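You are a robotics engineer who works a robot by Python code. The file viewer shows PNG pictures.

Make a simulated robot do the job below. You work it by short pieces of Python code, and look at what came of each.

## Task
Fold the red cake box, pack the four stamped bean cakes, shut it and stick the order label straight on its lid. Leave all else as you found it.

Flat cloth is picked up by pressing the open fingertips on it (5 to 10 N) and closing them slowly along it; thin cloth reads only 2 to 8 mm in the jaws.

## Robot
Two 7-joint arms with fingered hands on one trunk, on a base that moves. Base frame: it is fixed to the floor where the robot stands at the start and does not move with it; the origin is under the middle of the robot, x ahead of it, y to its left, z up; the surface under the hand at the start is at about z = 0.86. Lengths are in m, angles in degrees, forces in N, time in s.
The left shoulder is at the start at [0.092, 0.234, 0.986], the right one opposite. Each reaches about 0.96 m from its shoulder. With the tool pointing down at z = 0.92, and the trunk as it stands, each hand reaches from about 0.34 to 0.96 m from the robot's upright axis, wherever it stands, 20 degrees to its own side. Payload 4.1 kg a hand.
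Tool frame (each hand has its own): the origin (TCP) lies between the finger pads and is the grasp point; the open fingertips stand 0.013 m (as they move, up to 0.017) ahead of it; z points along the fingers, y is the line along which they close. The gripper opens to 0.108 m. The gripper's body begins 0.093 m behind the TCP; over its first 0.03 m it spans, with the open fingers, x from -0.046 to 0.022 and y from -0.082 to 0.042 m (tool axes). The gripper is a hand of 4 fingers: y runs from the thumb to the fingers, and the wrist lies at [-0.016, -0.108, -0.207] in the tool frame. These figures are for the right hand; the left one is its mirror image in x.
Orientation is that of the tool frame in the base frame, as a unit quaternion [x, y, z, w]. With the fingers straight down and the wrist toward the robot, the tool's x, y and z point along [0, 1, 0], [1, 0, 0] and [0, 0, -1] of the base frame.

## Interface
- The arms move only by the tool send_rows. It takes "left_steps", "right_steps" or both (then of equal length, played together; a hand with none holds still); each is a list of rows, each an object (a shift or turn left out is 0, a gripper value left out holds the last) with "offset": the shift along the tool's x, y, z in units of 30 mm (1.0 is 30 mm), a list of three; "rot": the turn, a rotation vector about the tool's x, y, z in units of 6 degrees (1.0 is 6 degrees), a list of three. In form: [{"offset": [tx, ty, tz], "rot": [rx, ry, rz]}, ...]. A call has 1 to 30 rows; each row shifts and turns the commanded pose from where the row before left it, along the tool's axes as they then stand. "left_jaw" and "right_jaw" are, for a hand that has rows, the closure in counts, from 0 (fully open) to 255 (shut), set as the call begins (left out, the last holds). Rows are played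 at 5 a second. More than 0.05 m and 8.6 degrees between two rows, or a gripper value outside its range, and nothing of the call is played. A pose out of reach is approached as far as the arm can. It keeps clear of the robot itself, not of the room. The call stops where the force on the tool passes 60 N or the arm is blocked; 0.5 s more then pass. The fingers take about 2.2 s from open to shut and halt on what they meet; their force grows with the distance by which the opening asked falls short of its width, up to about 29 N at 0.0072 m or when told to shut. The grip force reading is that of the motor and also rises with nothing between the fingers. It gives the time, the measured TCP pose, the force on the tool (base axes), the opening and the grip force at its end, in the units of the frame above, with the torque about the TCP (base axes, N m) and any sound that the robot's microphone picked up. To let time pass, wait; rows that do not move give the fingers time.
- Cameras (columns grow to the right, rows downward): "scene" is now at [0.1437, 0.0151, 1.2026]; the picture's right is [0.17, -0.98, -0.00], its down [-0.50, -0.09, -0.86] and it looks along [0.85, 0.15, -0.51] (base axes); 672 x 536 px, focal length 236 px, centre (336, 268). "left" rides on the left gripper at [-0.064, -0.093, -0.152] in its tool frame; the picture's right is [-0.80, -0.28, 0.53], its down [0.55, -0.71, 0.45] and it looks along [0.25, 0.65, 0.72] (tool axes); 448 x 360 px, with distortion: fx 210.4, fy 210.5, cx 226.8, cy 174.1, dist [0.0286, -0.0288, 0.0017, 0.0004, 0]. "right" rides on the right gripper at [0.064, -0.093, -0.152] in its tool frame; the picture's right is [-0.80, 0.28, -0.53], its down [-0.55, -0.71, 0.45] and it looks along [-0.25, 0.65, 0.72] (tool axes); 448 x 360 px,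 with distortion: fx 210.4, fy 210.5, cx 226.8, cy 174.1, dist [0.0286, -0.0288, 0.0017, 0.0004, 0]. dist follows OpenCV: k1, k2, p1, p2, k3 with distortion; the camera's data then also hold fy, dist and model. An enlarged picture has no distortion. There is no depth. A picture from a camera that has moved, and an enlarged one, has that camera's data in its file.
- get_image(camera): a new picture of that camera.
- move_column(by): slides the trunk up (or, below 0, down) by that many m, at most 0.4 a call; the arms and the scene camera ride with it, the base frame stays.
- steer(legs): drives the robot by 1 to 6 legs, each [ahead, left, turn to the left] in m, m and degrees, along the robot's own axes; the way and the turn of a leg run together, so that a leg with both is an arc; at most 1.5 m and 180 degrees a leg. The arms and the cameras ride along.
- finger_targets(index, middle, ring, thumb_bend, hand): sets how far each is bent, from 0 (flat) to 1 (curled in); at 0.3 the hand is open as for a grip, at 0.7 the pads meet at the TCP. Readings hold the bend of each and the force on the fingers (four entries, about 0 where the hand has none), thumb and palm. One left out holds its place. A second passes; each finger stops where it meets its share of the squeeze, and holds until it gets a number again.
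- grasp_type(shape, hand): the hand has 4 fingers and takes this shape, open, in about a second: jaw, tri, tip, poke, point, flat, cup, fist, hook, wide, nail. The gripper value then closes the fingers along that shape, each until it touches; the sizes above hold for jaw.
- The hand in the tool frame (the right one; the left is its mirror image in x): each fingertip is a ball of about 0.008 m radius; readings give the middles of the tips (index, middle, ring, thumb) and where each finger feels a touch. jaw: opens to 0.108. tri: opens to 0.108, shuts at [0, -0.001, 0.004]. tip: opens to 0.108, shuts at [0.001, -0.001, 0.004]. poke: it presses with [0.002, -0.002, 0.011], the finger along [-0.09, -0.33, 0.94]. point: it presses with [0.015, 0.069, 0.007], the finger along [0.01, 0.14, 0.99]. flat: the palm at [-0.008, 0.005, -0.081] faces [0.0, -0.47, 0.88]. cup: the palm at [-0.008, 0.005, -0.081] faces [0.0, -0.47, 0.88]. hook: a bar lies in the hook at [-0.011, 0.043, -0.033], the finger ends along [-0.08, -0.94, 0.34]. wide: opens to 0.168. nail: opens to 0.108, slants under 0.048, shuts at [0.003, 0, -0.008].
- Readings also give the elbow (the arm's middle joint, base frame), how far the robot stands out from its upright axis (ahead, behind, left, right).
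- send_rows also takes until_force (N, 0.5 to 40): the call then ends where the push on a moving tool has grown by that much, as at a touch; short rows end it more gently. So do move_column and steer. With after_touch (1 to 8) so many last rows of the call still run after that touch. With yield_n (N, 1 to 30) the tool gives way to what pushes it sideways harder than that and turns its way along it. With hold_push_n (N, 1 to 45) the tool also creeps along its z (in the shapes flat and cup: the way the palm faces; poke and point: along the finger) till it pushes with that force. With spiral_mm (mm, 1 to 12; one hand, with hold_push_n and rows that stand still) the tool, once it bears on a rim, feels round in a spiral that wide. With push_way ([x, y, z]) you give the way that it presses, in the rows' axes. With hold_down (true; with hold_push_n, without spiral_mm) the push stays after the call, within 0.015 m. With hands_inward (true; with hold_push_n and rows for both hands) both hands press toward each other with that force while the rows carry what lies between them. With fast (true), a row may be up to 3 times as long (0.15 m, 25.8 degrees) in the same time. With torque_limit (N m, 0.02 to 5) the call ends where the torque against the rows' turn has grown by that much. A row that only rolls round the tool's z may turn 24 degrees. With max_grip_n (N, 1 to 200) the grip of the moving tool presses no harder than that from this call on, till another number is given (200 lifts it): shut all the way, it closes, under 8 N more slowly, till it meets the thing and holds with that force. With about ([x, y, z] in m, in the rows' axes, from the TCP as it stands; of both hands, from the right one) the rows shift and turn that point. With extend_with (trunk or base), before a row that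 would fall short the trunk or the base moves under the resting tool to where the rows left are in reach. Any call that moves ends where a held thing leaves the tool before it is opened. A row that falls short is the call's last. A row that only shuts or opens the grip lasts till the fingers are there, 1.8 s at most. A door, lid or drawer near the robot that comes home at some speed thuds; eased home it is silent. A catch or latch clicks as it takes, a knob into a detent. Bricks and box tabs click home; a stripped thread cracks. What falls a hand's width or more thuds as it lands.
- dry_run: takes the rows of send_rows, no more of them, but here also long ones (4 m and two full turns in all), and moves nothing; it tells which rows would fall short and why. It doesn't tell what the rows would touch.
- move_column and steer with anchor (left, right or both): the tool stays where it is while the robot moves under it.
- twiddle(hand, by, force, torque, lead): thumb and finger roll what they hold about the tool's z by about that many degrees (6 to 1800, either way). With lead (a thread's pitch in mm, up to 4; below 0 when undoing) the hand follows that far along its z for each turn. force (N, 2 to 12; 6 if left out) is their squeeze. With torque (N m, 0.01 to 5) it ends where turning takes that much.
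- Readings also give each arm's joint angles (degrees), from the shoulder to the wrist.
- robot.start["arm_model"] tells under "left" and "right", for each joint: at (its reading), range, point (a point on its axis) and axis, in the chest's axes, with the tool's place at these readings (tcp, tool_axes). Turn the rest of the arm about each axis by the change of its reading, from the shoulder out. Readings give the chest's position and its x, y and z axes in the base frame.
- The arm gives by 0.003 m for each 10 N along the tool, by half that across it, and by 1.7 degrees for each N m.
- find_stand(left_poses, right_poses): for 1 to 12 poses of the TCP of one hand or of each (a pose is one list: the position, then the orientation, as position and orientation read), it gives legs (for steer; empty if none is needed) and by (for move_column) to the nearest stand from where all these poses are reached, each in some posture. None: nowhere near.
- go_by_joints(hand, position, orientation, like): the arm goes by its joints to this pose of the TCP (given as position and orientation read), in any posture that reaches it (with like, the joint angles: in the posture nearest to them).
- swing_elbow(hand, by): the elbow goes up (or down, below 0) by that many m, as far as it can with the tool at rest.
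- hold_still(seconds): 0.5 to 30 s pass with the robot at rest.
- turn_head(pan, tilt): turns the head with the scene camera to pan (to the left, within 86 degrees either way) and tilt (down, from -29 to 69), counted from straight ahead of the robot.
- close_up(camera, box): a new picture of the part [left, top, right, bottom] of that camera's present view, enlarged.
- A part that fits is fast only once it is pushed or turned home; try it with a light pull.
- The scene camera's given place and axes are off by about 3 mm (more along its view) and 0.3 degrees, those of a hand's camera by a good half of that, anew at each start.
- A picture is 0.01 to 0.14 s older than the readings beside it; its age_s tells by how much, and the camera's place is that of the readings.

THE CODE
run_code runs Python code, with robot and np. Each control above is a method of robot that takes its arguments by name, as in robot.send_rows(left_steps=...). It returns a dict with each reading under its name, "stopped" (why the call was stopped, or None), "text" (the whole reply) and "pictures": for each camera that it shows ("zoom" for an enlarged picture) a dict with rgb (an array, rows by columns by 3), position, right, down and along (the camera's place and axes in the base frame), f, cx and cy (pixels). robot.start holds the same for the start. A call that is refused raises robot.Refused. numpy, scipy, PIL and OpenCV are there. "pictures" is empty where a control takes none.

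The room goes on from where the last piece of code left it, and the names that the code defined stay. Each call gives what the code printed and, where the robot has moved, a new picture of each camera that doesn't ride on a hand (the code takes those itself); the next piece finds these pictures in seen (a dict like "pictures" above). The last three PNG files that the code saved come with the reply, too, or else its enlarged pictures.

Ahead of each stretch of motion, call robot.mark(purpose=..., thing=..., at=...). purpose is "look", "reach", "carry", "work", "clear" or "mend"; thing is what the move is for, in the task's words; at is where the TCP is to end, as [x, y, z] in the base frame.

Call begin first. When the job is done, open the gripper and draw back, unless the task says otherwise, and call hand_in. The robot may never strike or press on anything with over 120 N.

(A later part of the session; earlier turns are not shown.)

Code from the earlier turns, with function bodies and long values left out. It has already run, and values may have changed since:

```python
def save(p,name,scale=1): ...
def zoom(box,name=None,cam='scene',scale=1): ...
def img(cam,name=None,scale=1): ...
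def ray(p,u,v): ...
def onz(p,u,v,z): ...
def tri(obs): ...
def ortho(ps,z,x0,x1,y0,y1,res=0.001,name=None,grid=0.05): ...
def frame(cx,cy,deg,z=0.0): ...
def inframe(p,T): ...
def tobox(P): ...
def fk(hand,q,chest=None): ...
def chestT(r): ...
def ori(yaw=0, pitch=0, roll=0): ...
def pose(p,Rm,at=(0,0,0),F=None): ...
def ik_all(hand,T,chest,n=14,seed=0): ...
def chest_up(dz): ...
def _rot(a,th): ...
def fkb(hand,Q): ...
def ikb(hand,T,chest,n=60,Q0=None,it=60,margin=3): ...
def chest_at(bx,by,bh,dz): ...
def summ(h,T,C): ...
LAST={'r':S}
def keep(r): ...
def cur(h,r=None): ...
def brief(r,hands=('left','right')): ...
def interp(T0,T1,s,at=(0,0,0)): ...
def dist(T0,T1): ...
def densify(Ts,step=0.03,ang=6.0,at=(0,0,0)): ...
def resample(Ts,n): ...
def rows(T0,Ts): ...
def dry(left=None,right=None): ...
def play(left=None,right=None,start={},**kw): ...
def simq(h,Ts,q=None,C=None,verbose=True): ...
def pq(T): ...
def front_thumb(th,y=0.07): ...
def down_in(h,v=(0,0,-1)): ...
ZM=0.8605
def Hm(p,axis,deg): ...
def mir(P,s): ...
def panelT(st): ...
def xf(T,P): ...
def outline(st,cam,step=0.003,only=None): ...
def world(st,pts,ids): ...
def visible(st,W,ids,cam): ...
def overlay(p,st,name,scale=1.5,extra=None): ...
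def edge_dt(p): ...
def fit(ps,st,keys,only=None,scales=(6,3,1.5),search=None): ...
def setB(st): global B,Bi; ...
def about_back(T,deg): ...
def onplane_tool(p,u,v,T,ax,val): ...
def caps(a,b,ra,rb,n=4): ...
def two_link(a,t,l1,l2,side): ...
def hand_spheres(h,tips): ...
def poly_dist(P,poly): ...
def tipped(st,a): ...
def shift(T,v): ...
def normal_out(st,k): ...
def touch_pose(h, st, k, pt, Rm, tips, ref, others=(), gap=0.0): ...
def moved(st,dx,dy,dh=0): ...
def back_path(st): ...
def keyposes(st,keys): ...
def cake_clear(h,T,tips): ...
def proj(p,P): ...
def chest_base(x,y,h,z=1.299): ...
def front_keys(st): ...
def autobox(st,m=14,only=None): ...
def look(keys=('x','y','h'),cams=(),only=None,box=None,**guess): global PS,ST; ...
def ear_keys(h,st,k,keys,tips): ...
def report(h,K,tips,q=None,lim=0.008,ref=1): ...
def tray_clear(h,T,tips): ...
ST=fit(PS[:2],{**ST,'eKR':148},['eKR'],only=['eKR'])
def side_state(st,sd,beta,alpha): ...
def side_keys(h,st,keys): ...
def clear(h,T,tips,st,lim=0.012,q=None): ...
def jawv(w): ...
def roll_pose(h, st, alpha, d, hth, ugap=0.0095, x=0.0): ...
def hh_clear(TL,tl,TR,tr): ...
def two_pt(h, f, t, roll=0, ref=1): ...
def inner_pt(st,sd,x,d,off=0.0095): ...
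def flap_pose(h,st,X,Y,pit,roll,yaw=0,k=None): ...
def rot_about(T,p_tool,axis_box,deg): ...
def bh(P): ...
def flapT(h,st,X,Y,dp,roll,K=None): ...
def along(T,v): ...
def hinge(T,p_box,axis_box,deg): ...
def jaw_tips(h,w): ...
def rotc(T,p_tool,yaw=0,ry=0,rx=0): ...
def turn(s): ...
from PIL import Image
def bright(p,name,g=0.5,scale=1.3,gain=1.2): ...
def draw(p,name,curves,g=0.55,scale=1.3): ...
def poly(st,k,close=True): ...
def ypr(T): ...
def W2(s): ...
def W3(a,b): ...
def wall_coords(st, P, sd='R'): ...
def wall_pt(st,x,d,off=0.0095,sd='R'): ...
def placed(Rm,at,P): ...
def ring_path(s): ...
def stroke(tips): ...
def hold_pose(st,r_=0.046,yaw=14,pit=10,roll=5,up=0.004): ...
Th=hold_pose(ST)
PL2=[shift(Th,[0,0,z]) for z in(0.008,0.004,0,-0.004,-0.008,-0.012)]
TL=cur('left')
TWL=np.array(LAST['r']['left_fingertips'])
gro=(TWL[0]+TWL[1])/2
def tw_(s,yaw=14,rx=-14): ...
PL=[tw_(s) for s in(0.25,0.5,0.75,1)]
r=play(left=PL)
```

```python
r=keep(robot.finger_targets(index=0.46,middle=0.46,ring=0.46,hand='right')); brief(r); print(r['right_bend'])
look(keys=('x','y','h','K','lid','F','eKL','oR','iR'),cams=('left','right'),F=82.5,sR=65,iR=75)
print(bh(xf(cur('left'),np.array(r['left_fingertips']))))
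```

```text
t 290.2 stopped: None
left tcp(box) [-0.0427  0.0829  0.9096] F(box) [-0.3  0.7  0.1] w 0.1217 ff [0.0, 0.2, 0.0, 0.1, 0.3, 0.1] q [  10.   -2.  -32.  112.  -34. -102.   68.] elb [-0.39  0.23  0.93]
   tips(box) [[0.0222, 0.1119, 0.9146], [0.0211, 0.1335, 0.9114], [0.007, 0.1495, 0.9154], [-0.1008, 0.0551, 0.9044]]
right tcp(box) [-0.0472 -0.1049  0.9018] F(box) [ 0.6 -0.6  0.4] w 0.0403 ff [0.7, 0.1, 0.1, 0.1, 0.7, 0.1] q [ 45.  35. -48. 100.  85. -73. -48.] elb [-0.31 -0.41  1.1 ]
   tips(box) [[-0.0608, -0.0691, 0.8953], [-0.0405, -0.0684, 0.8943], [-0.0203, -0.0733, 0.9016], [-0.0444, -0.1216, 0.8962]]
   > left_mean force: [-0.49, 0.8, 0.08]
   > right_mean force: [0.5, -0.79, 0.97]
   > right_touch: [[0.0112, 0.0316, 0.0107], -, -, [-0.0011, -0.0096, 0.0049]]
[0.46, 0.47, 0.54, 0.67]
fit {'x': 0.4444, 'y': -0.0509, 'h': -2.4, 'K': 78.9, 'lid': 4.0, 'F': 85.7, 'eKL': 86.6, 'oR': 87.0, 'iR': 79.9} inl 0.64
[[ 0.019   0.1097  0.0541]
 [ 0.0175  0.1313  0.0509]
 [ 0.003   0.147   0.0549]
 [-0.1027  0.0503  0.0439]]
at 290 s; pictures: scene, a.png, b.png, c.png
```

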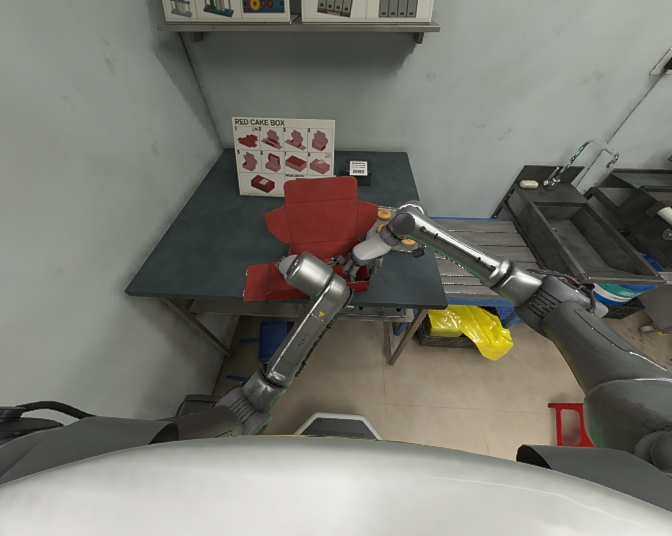

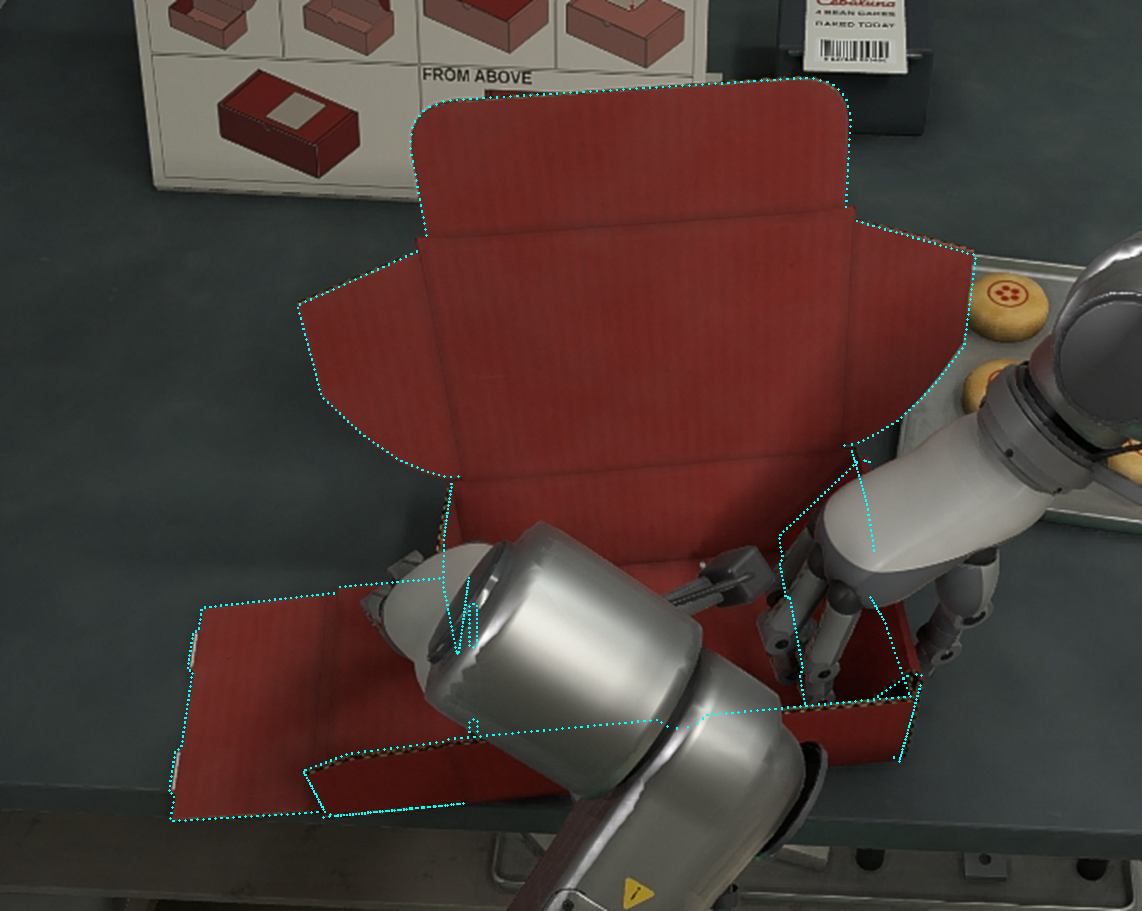

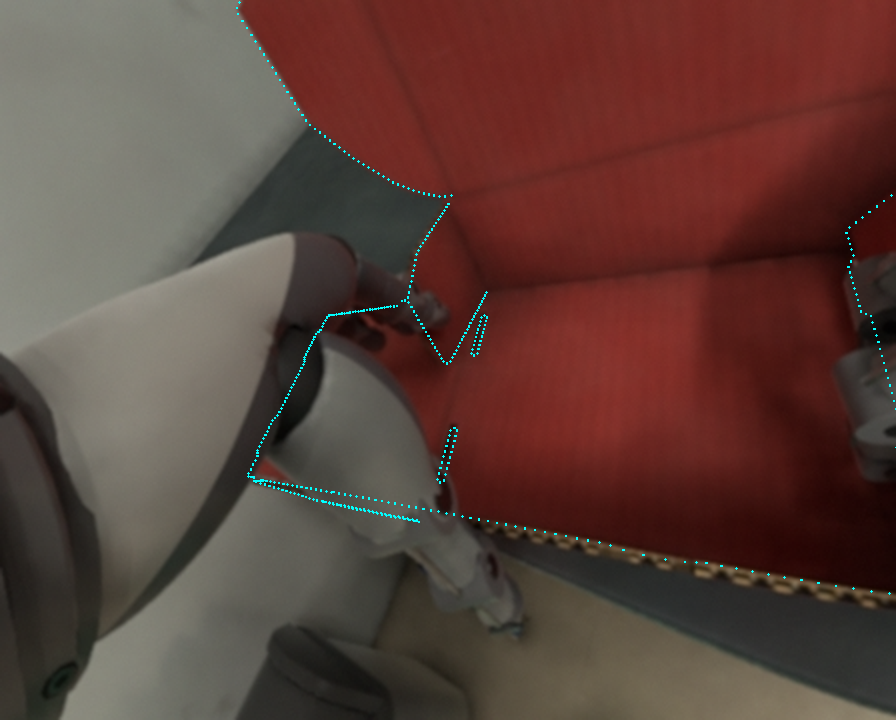

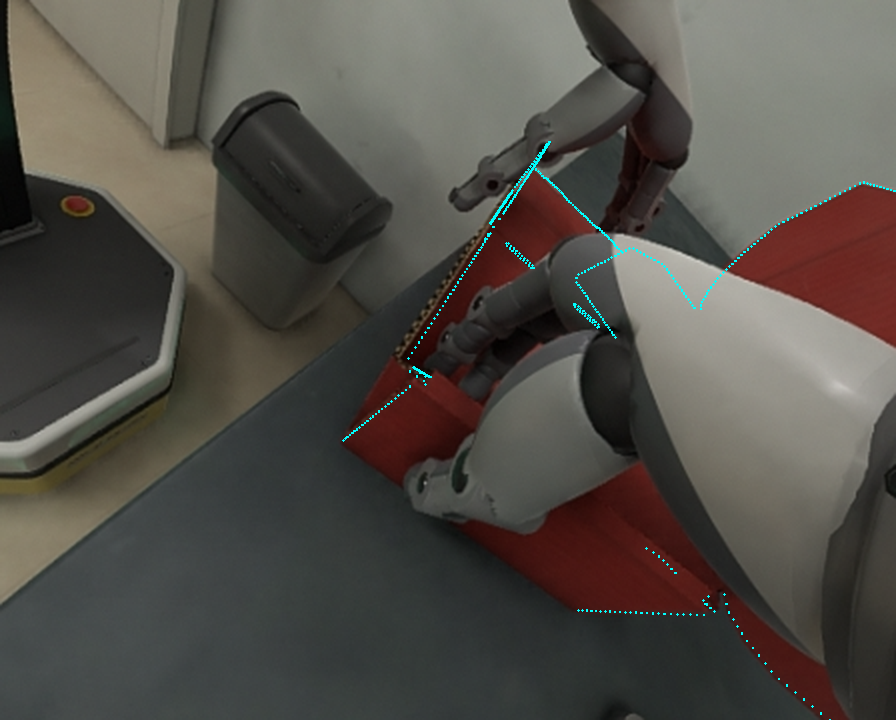

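```python
r=keep(robot.finger_targets(index=0.2,middle=0.2,ring=0.2,thumb_bend=0.0,hand='left')); brief(r); print(r['left_fingertips'],r['left_bend'])
look(keys=('x','y','h','K','lid','eKL','oR','iR'),cams=('left','right'),F=82.5)
TL=cur('left'); TWL=np.array(r['left_fingertips']); gro=(TWL[0]+TWL[1])/2; print(ypr(TL)); print(bh(xf(TL,TWL)))
for y_,p_,ro in((14,10,-15),(14,10,-25),(14,10,-32),(20,10,-28)):
    for x_,h_,K in((0.04,0.052,80),(0.033,0.042,88)):
        s={**ST,'K':K,'eKL':88,'F':82.5}
        T=pose([x_,0.1135,ZM+h_],ori(y_,p_,ro),at=gro); Q,el=ikb('left',T,chestT(r),Q0=[r['left_joint angles']])
        print(y_,p_,ro,bh(xf(T,TWL[[0,1,3]])).tolist(),Q.round().tolist(),clear('left',T,TWL,s,0.004))
```

```text
t 292.4 stopped: None
left tcp(box) [-0.0483  0.0797  0.9097] F(box) [ 0.2 -0.2 -0.1] w 0.1425 ff [0.8, 1.0, 0.2, 0.0, 0.0, 0.1] q [  10.   -2.  -32.  112.  -34. -103.   67.] elb [-0.4   0.22  0.93]
   tips(box) [[0.0214, 0.1129, 0.9187], [0.0144, 0.1316, 0.9117], [-0.0, 0.1475, 0.9153], [-0.1196, 0.0455, 0.9112]]
right tcp(box) [-0.0455 -0.1085  0.9019] F(box) [-0.1 -0.9  0.1] w 0.0377 ff [2.0, 0.1, 0.0, 0.0, 2.1, 0.0] q [ 45.  35. -48. 100.  85. -73. -48.] elb [-0.3  -0.41  1.1 ]
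   tips(box) [[-0.0593, -0.072, 0.8954], [-0.0395, -0.0692, 0.896], [-0.0189, -0.0662, 0.9037], [-0.0445, -0.1219, 0.8983]]
   > left_mean force: [0.03, 0.18, 0.19]
   > left_touch: [[-0.0068, 0.0857, -0.001], [0.0041, 0.0778, 0.0007], -, -]
   > right_mean force: [-0.11, -0.16, 0.0]
   > right_touch: [[0.0111, 0.033, 0.0104], -, -, [0.0, -0.0059, 0.0032]]
[[-0.0109, 0.0768, -0.0039], [0.0094, 0.0808, 0.0008], [0.0299, 0.0776, -0.0056], [0.0095, -0.0783, -0.0066]] [0.19, 0.2, 0.2, 0.03]
fit {'x': 0.4441, 'y': -0.0461, 'h': -2.5, 'K': 79.0, 'lid': 3.7, 'eKL': 88.8, 'oR': 87.4, 'iR': 82.0} inl 0.65
[32.9  2.8 -7.2]
[[ 0.0218  0.1081  0.0582]
 [ 0.0147  0.1268  0.0512]
 [ 0.0003  0.1427  0.0548]
 [-0.1191  0.0405  0.0507]]
14 10 -15 [[0.0399, 0.1039, 0.0565], [0.0401, 0.1231, 0.0475], [-0.112, 0.0799, 0.0278]] [[3.0, 10.0, -33.0, 119.0, -24.0, -81.0, 63.0]] [(-3, 'eKL', 'middle'), (-3, 'eKL', 'middle tip'), (1, 'eKL', 'index'), (4, 'eKL', 'index tip')]
14 10 -15 [[0.0329, 0.1039, 0.0465], [0.0331, 0.1231, 0.0375], [-0.119, 0.0799, 0.0178]] [[2.0, 10.0, -34.0, 118.0, -25.0, -79.0, 64.0]] [(-3, 'eKL', 'middle'), (-3, 'eKL', 'middle tip'), (1, 'eKL', 'index'), (4, 'eKL', 'index tip')]
14 10 -25 [[0.0397, 0.1048, 0.0581], [0.0403, 0.1222, 0.0459], [-0.1109, 0.0757, 0.0275]] [[-0.0, 10.0, -30.0, 121.0, -20.0, -72.0, 67.0]] [(-4, 'eKL', 'middle tip'), (-2, 'eKL', 'index'), (-2, 'eKL', 'middle'), (3, 'eKL', 'index tip')]
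14 10 -25 [[0.0327, 0.1048, 0.0481], [0.0333, 0.1222, 0.0359], [-0.1179, 0.0757, 0.0175]] [[-2.0, 11.0, -31.0, 120.0, -21.0, -70.0, 68.0]] [(-4, 'eKL', 'middle tip'), (-3, 'eKL', 'index'), (-2, 'eKL', 'middle'), (3, 'eKL', 'index tip')]
14 10 -32 [[0.0395, 0.1056, 0.059], [0.0405, 0.1214, 0.045], [-0.1102, 0.0728, 0.0277]] [[-3.0, 11.0, -29.0, 121.0, -17.0, -65.0, 70.0]] [(-5, 'eKL', 'middle tip'), (-4, 'eKL', 'index'), (-2, 'eKL', 'middle'), (2, 'eKL', 'index tip')]
14 10 -32 [[0.0325, 0.1056, 0.049], [0.0335, 0.1214, 0.035], [-0.1172, 0.0728, 0.0177]] [[-4.0, 11.0, -29.0, 120.0, -18.0, -63.0, 71.0]] [(-5, 'eKL', 'index'), (-5, 'eKL', 'middle tip'), (-2, 'eKL', 'middle'), (2, 'eKL', 'index tip')]
20 10 -28 [[0.0405, 0.1051, 0.0585], [0.0395, 0.1219, 0.0455], [-0.1057, 0.0589, 0.0275]] [[-1.0, 8.0, -31.0, 118.0, -26.0, -71.0, 74.0]] [(-5, 'eKL', 'middle tip'), (-3, 'eKL', 'middle'), (-2, 'eKL', 'index'), (2, 'eKL', 'index tip')]
20 10 -28 [[0.0335, 0.1051, 0.0485], [0.0325, 0.1219, 0.0355], [-0.1127, 0.0589, 0.0175]] [[-2.0, 8.0, -32.0, 118.0, -27.0, -70.0, 75.0]] [(-5, 'eKL', 'middle tip'), (-3, 'eKL', 'middle'), (-2, 'eKL', 'index'), (2, 'eKL', 'index tip')]
at 292 s; pictures: scene, a.png, b.png, c.png
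```

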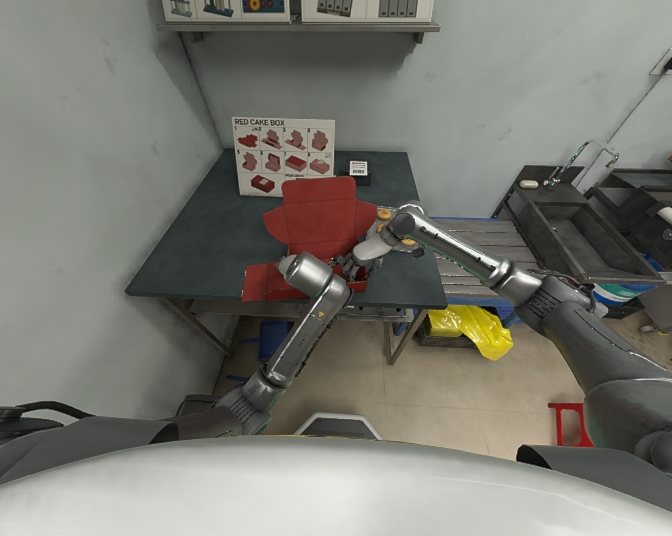

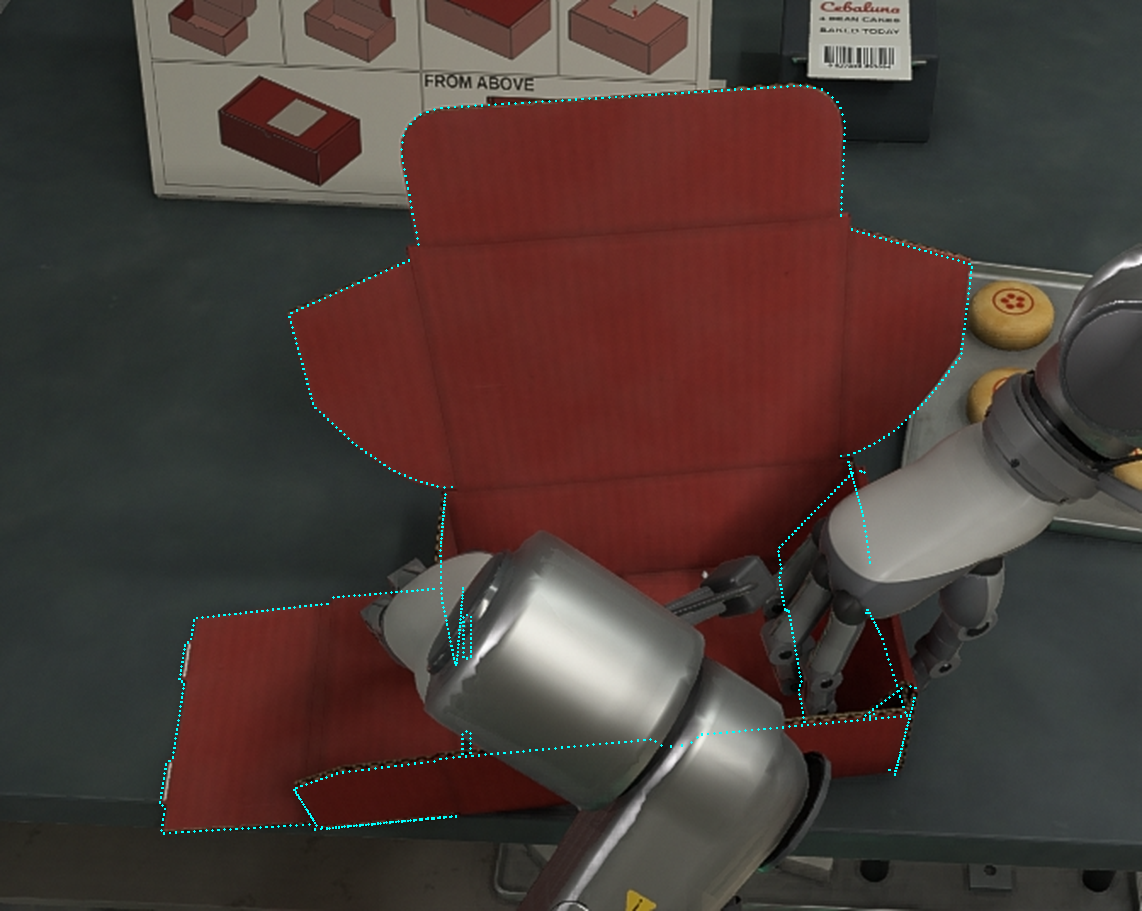

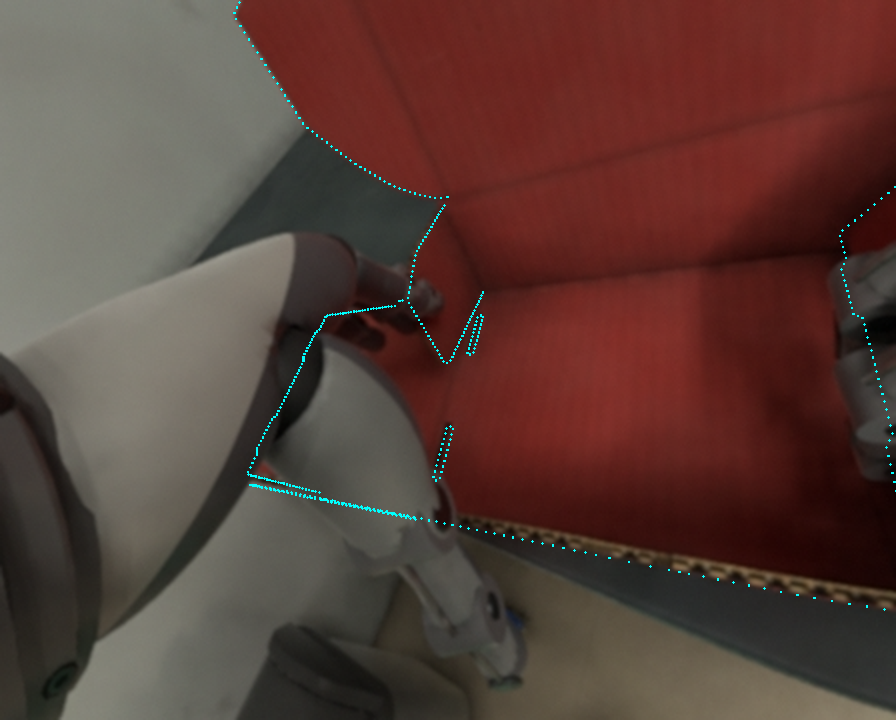

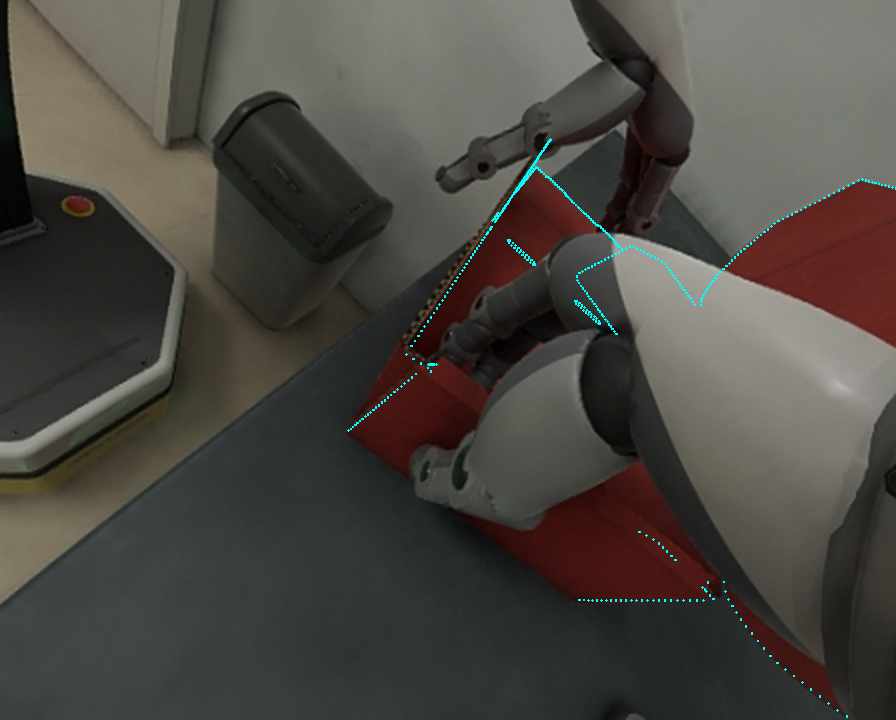

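```python
import inspect
ps=robot.get_image(camera='scene')['pictures']['scene']
pl=robot.get_image(camera='left')['pictures']['left']
pr=robot.get_image(camera='right')['pictures']['right']
print(ps.keys())
Image.fromarray(ps['rgb']).resize((1344,1072),Image.LANCZOS).save('s.png')
Image.fromarray(pl['rgb']).resize((1120,900),Image.LANCZOS).save('l.png')
Image.fromarray(pr['rgb']).resize((1120,900),Image.LANCZOS).save('r.png')
brief(LAST['r'])
print(LAST['r']['text'])
print(TWL, gro)
```

```text
dict_keys(['position', 'right', 'down', 'along', 'f', 'cx', 'cy', 'age_s', 'rgb'])
t 292.4 stopped: None
left tcp(box) [-0.0478  0.0749  0.9097] F(box) [ 0.2 -0.2 -0.1] w 0.1425 ff [0.8, 1.0, 0.2, 0.0, 0.0, 0.1] q [  10.   -2.  -32.  112.  -34. -103.   67.] elb [-0.4   0.22  0.93]
   tips(box) [[0.0218, 0.1081, 0.9187], [0.0147, 0.1268, 0.9117], [0.0003, 0.1427, 0.9153], [-0.1191, 0.0405, 0.9112]]
right tcp(box) [-0.0448 -0.1134  0.9019] F(box) [-0.1 -0.9  0.1] w 0.0377 ff [2.0, 0.1, 0.0, 0.0, 2.1, 0.0] q [ 45.  35. -48. 100.  85. -73. -48.] elb [-0.3  -0.42  1.1 ]
   tips(box) [[-0.0587, -0.0769, 0.8954], [-0.0389, -0.0741, 0.896], [-0.0182, -0.071, 0.9037], [-0.0437, -0.1268, 0.8983]]
   > left_mean force: [0.03, 0.18, 0.19]
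   > left_touch: [[-0.0068, 0.0857, -0.001], [0.0041, 0.0778, 0.0007], -, -]
   > right_mean force: [-0.11, -0.16, 0.0]
   > right_touch: [[0.0111, 0.033, 0.0104], -, -, [0.0, -0.0059, 0.0032]]
time_s: 292.4
left_position: [0.3996, 0.0308, 0.9097]
left_orientation: [0.495, 0.866, -0.01, 0.067]
left_wrist_force: [0.2, -0.2, -0.1]
left_mean force: [0.03, 0.18, 0.19]
left_wrist_torque: [-0.04, 0.05, -0.03]
left_width: 0.1425
left_gripper_force: 0.5
left_shape: fingers
left_bend: [0.19, 0.2, 0.2, 0.03]
left_finger forces: [0.8, 1.0, 0.2, 0.0, 0.0, 0.1]
left_fingertips: [[-0.0109, 0.0768, -0.0039], [0.0094, 0.0808, 0.0008], [0.0299, 0.0776, -0.0056], [0.0095, -0.0783, -0.0066]]
left_touch: [[-0.0068, 0.0857, -0.001], [0.0041, 0.0778, 0.0007], -, -]
left_joint angles: [10.2, -1.6, -32.5, 112.5, -34.3, -102.6, 67.4]
left_elbow: [0.0563, 0.1865, 0.9295]
right_position: [0.3943, -0.1574, 0.9019]
right_orientation: [-0.032, 0.999, 0.011, 0.003]
right_wrist_force: [-0.1, -0.9, 0.1]
right_mean force: [-0.11, -0.16, 0.0]
right_wrist_torque: [0.04, 0.03, -0.02]
right_width: 0.0377
right_gripper_force: 2.1
right_shape: fingers
right_bend: [0.45, 0.46, 0.48, 0.66]
right_finger forces: [2.0, 0.1, 0.0, 0.0, 2.1, 0.0]
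right_fingertips: [[0.0099, 0.0376, 0.0073], [-0.0101, 0.0383, 0.0068], [-0.031, 0.0393, -0.0007], [0.0004, -0.0135, 0.0033]]
right_touch: [[0.0111, 0.033, 0.0104], -, -, [0.0, -0.0059, 0.0032]]
right_joint angles: [45.0, 35.2, -48.5, 99.8, 85.1, -73.4, -48.4]
right_elbow: [0.123, -0.4525, 1.0998]
trunk travel left (down, up): [-0.808, 0.132]
robot x, y, heading: [-0.1478, 0.0112, -12.2]
stands out: [0.666, 0.289, 0.305, 0.482]
chest position: [-0.1442, 0.0144, 1.3]
chest axes: [[0.9783, -0.2072, -0.0036], [0.2072, 0.9783, 0.0006], [0.0034, -0.0014, 1.0]]
head pan, tilt: [3.1, 52.0]
[[-0.0109  0.0768 -0.0039]
 [ 0.0094  0.0808  0.0008]
 [ 0.0299  0.0776 -0.0056]
 [ 0.0095 -0.0783 -0.0066]] [-0.0007  0.0788 -0.0015]
at 292 s; pictures: s.png, l.png, r.png
```

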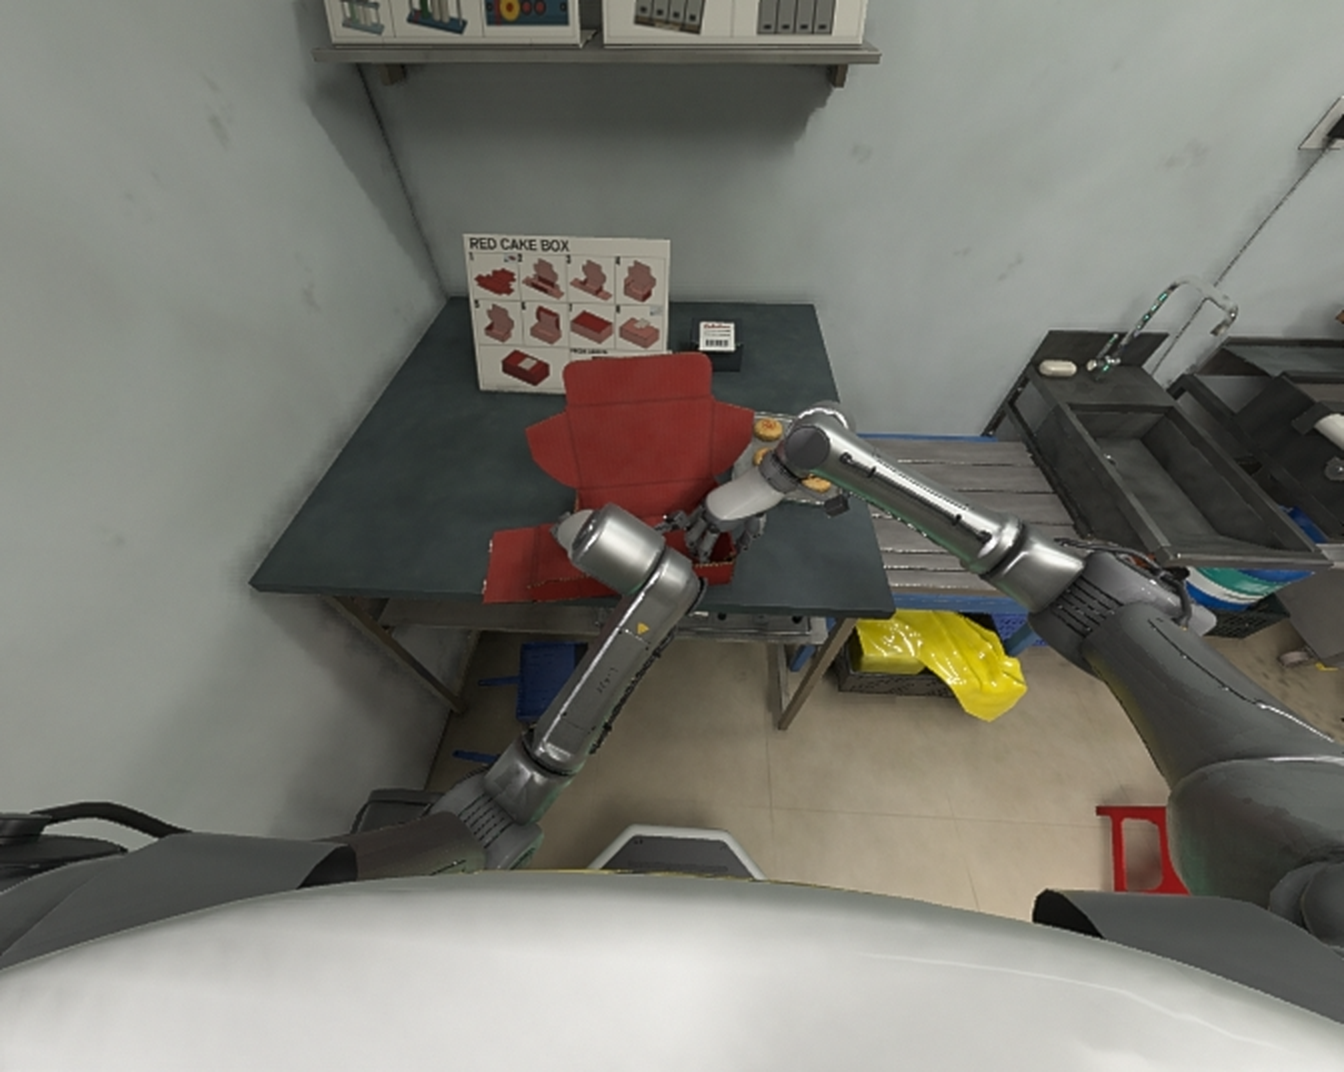

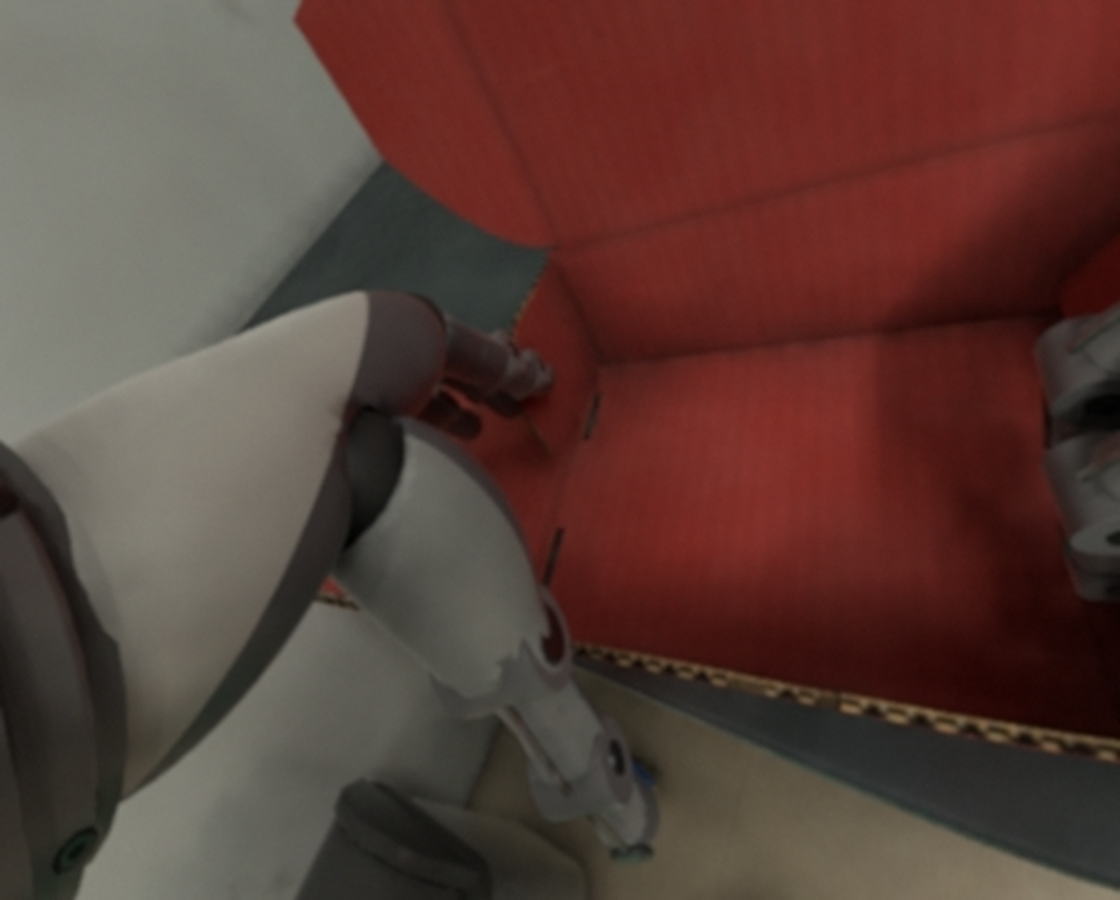

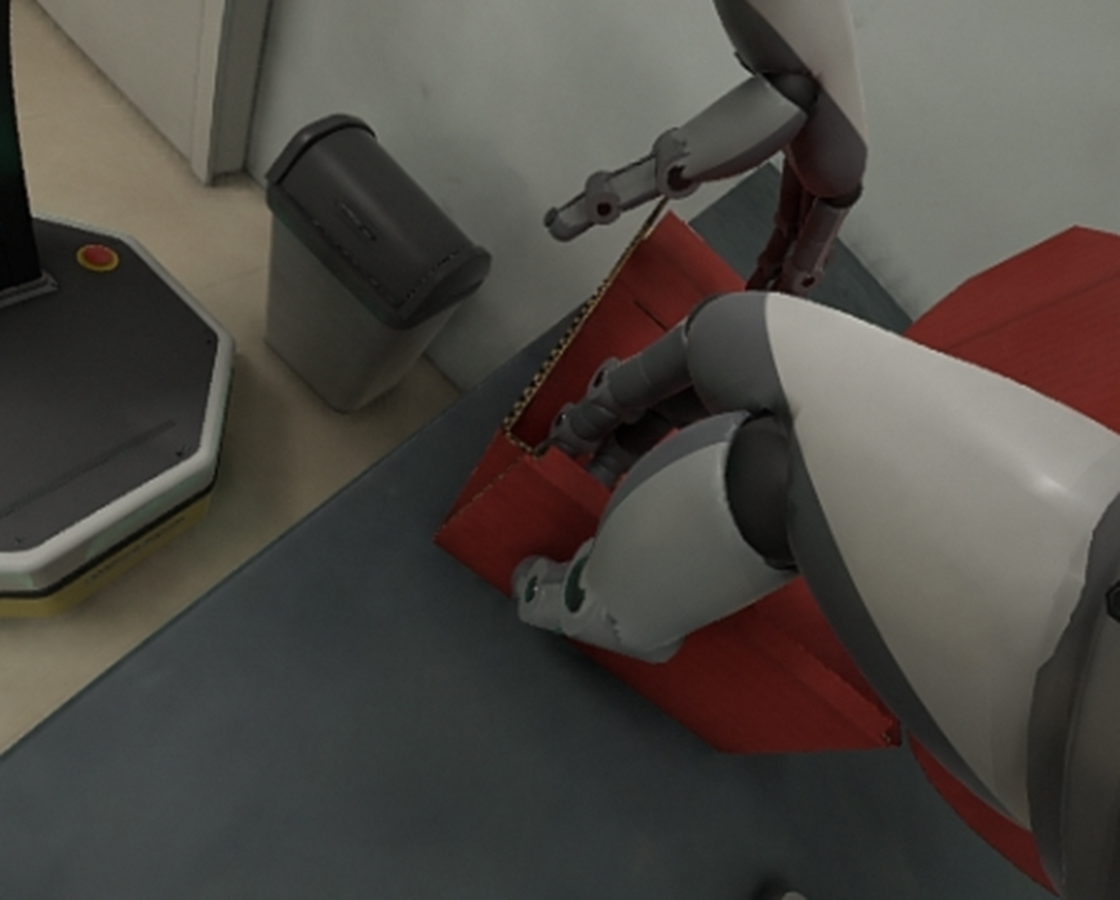

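```python
Tn=panelT(ST)
for nm,p in (('hinge top',(0.1485,0.1155,0)),('apex',(0.146,0.163,0)),('tip top',(0.133,0.188,0)),('tip bot',(0.084,0.188,0))):
    print(nm, bh(xf(Tn['eKL'],np.array(p))), bh(xf(panelT({**ST,'K':88})['eKL'],np.array(p))))
TL=cur('left'); print(ypr(TL), bh(xf(TL,gro)))
def gp(x,y,h,*o): return pose((x,y,ZM+h),ori(*o),at=gro)
cands=[gp(0.028,0.1165,0.055,22,2,-5),gp(0.040,0.116,0.056,14,2,-6),gp(0.040,0.1135,0.056,14,2,-18),gp(0.040,0.112,0.055,14,2,-26),gp(0.034,0.112,0.046,14,2,-26)]
q=LAST['r']['left_joint angles']
for T,Kd in zip(cands,(79,79,79,79,87)):
    Q,el=ikb('left',T,chestT(LAST['r']),Q0=[q]); q=Q[0] if len(Q) else q
    print(Q.round(), bh(xf(T,TWL)).tolist()); print('   ',clear('left',T,TWL,{**ST,'K':Kd},0.01,q=q), hh_clear(T,TWL,cur('right'),np.array(LAST['r']['right_fingertips'])))
print(dry(left=densify([TL]+cands)))
```

```text
hinge top [0.0906 0.1155 0.0702] [0.0795 0.1155 0.0715]
apex [0.0435 0.1165 0.0768] [0.0319 0.1165 0.0706]
tip top [0.0165 0.117  0.0688] [0.0065 0.117  0.0585]
tip bot [0.0072 0.117  0.0206] [0.0048 0.117  0.0095]
[32.9  2.8 -7.2] [0.0182 0.1175 0.0547]
[[  10.    3.  -32.  116.  -26. -101.   58.]] [[0.0298, 0.1065, 0.0582], [0.0262, 0.1265, 0.0518], [0.0152, 0.1446, 0.0563], [-0.1215, 0.0671, 0.0537]]
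    [(-1, 'eKL', 'middle'), (0, 'eKL', 'middle tip'), (1, 'eKL', 'index'), (1, 'eKL', 'index tip')] (0.101, 'camera', 'palm')
[[ 10.   6. -30. 119. -19. -97.  53.]] [[0.0404, 0.1059, 0.0593], [0.0396, 0.1261, 0.0527], [0.0312, 0.1457, 0.0568], [-0.115, 0.0878, 0.0545]]
    [(0, 'eKL', 'index'), (0, 'eKL', 'middle'), (0, 'eKL', 'middle tip'), (1, 'eKL', 'index tip')] (0.121, 'camera', 'index')
[[  5.   6. -26. 122. -13. -87.  55.]] [[0.0401, 0.1043, 0.0613], [0.0399, 0.1227, 0.0507], [0.0313, 0.1427, 0.0503], [-0.1148, 0.0848, 0.0524]]
    [(-3, 'eKL', 'middle tip'), (-2, 'eKL', 'middle'), (-1, 'eKL', 'index'), (3, 'eKL', 'index tip')] (0.144, 'thumb', 'middle')
[[  2.   6. -23. 124.  -9. -80.  57.]] [[0.0399, 0.1036, 0.0615], [0.0401, 0.1204, 0.0485], [0.0316, 0.1401, 0.0452], [-0.1147, 0.0827, 0.0501]]
    [(-6, 'eKL', 'middle tip'), (-3, 'eKL', 'middle'), (-2, 'eKL', 'index'), (3, 'eKL', 'index tip')] (0.144, 'thumb', 'middle')
[[  0.   6. -23. 124.  -9. -78.  57.]] [[0.0339, 0.1036, 0.0525], [0.0341, 0.1204, 0.0395], [0.0256, 0.1401, 0.0362], [-0.1207, 0.0827, 0.0411]]
    [(-6, 'eKL', 'middle tip'), (-3, 'eKL', 'index'), (-3, 'eKL', 'middle'), (3, 'eKL', 'index tip')] (0.148, 'thumb', 'middle')
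every row is in reach
left fingertips at the last pose, as now bent (base frame): [[0.484, 0.057, 0.912], [0.485, 0.073, 0.9], [0.478, 0.093, 0.896], [0.329, 0.042, 0.9]]
None
at 292 s; pictures: scene
```

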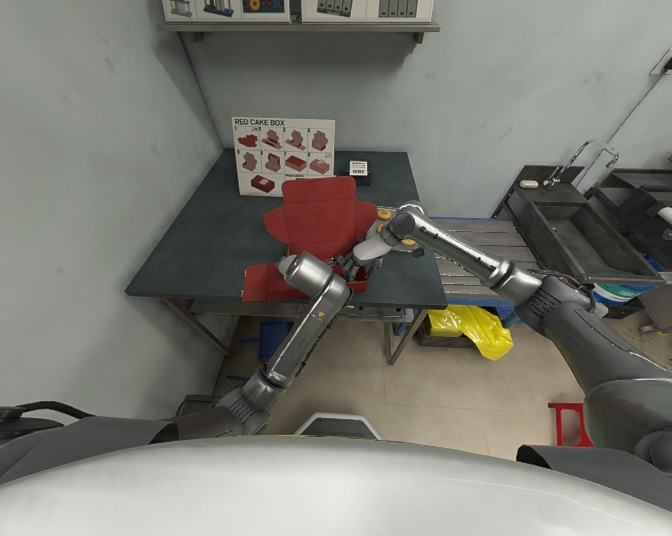

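```python
c4=gp(0.040,0.114,0.056,14,2,-26)
robot.mark(purpose='work',thing='red cake box: hold back wall upright by its left ear',at=c4[:3,3].tolist())
PL3=densify([cur('left')]+cands[:2]+[gp(0.040,0.115,0.056,14,2,-17),c4],step=0.008,ang=4)
r=play(left=PL3+[c4,c4]); brief(r)
look(keys=('x','y','h','F','K','lid','eKL'),cams=('left','right'))
print({k:round(v,3) for k,v in ST.items()})
```

```text
t 296.5 stopped: None
left tcp(box) [-0.0341  0.0934  0.9109] F(box) [-1.4  0.5 -0.1] w 0.1357 ff [0.9, 1.5, 0.0, 0.1, 0.0, 0.1] q [  3.  13. -27. 125.  -7. -80.  65.] elb [-0.43  0.32  0.93]
   tips(box) [[0.0367, 0.1035, 0.9174], [0.0449, 0.1241, 0.9104], [0.0335, 0.1419, 0.9055], [-0.1127, 0.0841, 0.9101]]
right tcp(box) [-0.0444 -0.1129  0.9017] F(box) [ 0.5 -0.3 -0.5] w 0.0378 ff [2.0, 0.0, 0.1, 0.0, 2.4, 0.0] q [ 45.  35. -48. 100.  85. -73. -48.] elb [-0.3  -0.42  1.1 ]
   tips(box) [[-0.0582, -0.0764, 0.8952], [-0.0384, -0.0736, 0.8958], [-0.0178, -0.0705, 0.9035], [-0.0434, -0.1263, 0.8981]]
   > left_mean force: [0.35, 0.62, 0.37]
   > left_touch: [[-0.0032, 0.0682, -0.0159], [0.0045, 0.0819, 0.0025], -, -]
   > right_mean force: [-0.2, -0.21, 0.05]
   > right_touch: [[0.011, 0.0335, 0.0095], -, -, [-0.001, -0.006, 0.0031]]
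   > left joints allow a turn about the tool's z of: [90.0, -50.0]
fit {'x': 0.4473, 'y': -0.0463, 'h': -3.9, 'F': 82.9, 'K': 79.6, 'lid': 3.6, 'eKL': 89.1} inl 0.57
{'x': 0.447, 'y': -0.046, 'h': -3.89, 'z': 0.861, 'rx': 0.0, 'ry': 0.0, 'F': 82.935, 'K': 79.581, 'lid': 3.559, 'tuck': 0.0, 'eFL': 0.0, 'eKL': 89.136, 'dL': 3.877, 'oL': 0.0, 'sL': 0.0, 'iL': 0.0, 'eFR': 94.901, 'eKR': 90, 'dR': 2.914, 'oR': 87.429, 'sR': 65, 'iR': 81.991}
at 297 s; pictures: scene, a.png, b.png, c.png
```

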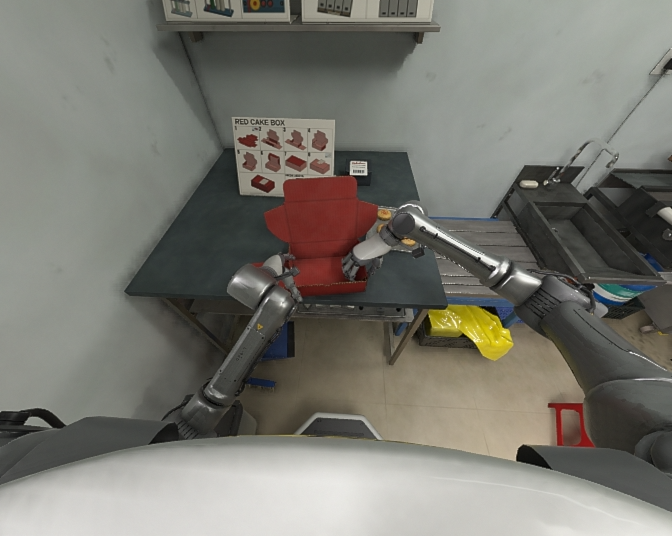

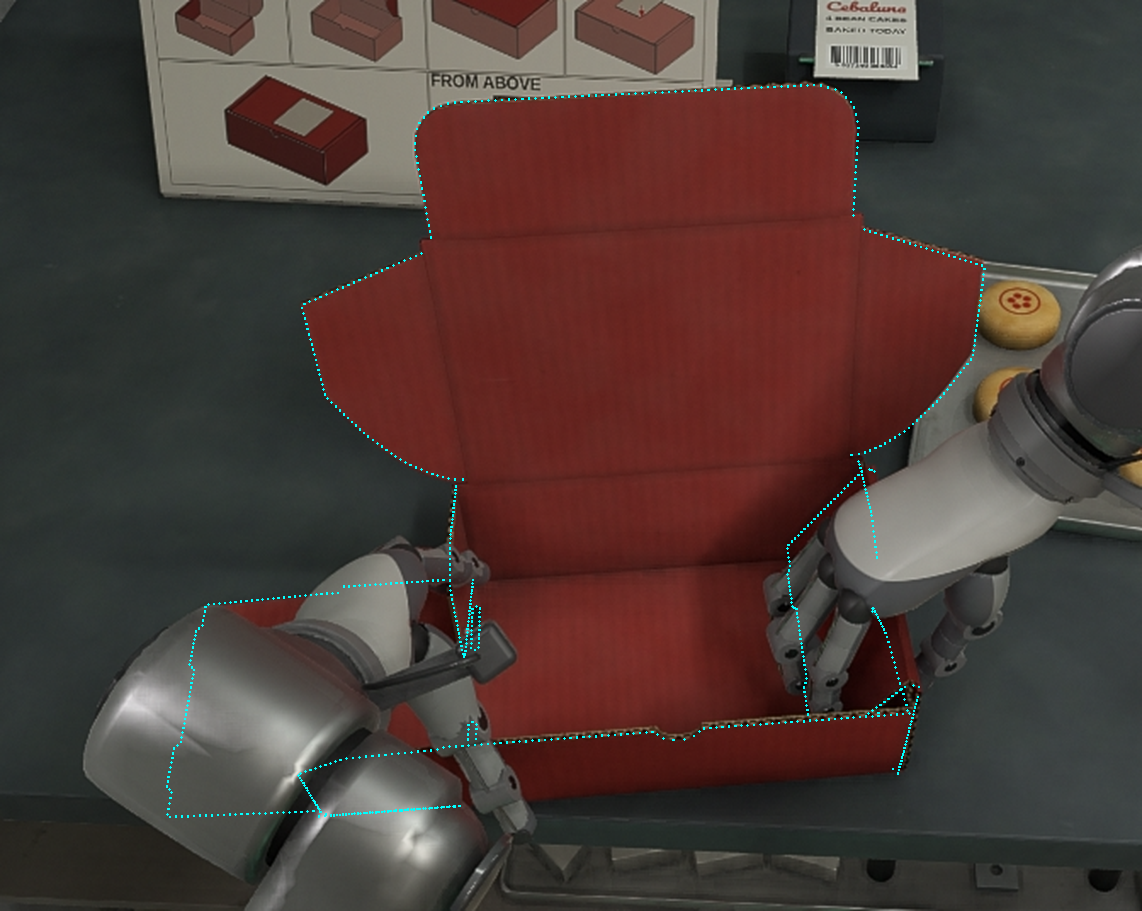

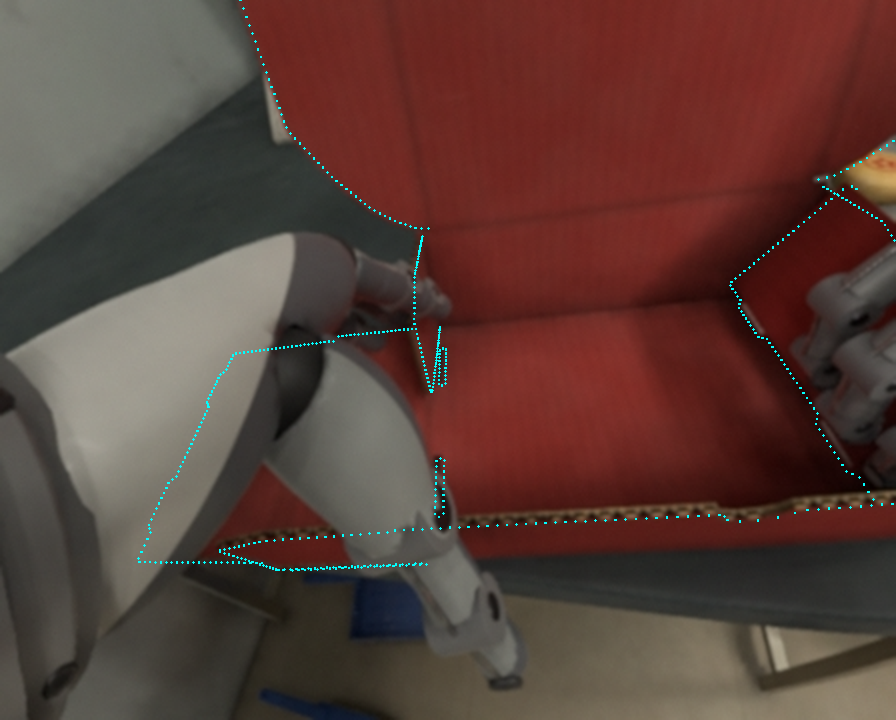

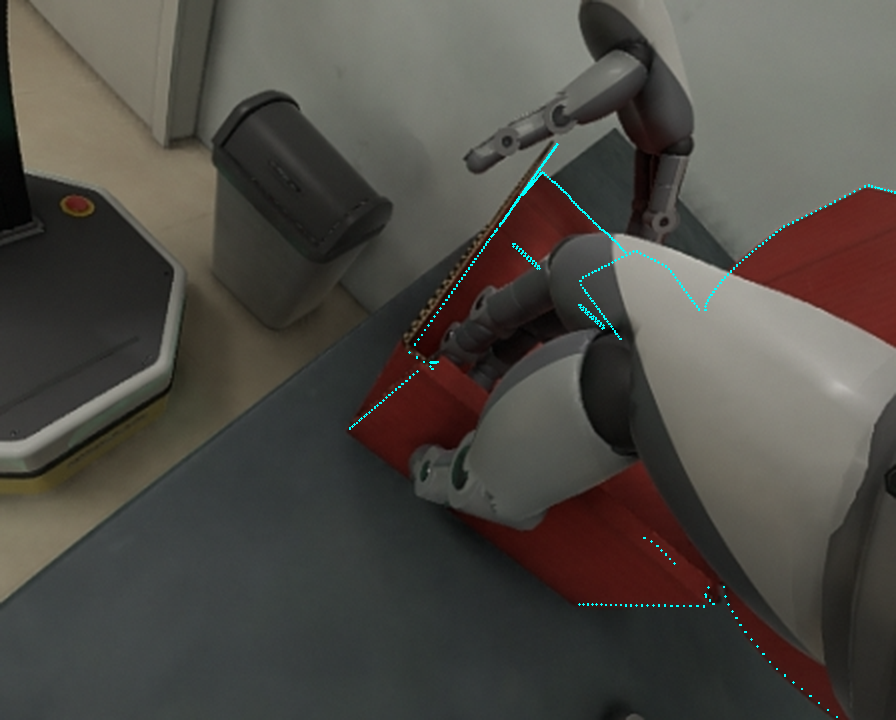

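```python
TL=cur('left')
T1=shift(TL,(-0.007,0,-0.011))
r=play(left=densify([TL,T1],step=0.003)+[T1,T1],until_force=6); brief(r)
look(keys=('x','y','h','F','K','lid','eKL'),cams=('left',),K=85)
```

```text
t 298.6 stopped: None
left tcp(box) [-0.0466  0.0924  0.9002] F(box) [-0.5  0.5  1.4] w 0.1343 ff [1.0, 1.2, 0.1, 0.1, 0.0, 0.1] q [  1.  13. -28. 124.  -9. -78.  65.] elb [-0.45  0.32  0.93]
   tips(box) [[0.0221, 0.1058, 0.9061], [0.0302, 0.1266, 0.898], [0.0198, 0.1427, 0.8952], [-0.1249, 0.0812, 0.899]]
right tcp(box) [-0.045  -0.1139  0.9016] F(box) [-0.2 -0.  -0.2] w 0.0378 ff [1.8, 0.1, 0.0, 0.1, 2.5, 0.0] q [ 45.  35. -48. 100.  85. -73. -48.] elb [-0.3  -0.43  1.1 ]
   tips(box) [[-0.0596, -0.0778, 0.8951], [-0.0399, -0.0745, 0.8957], [-0.0193, -0.071, 0.9034], [-0.0436, -0.1273, 0.898]]
   > left_mean force: [-0.38, 0.48, 2.62]
   > left_touch: [[-0.0002, 0.0641, -0.0179], [0.007, 0.0798, 0.0028], -, -]
   > right_mean force: [-0.2, -0.4, 0.03]
   > right_touch: [[0.0106, 0.0332, 0.0098], -, -, [-0.0011, -0.006, 0.0031]]
   > left joints allow a turn about the tool's z of: [90.0, -50.0]
fit {'x': 0.4501, 'y': -0.0478, 'h': -3.4, 'F': 81.7, 'K': 89.8, 'lid': 2.9, 'eKL': 86.6} inl 0.57
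at 299 s; pictures: scene, a.png, b.png
```

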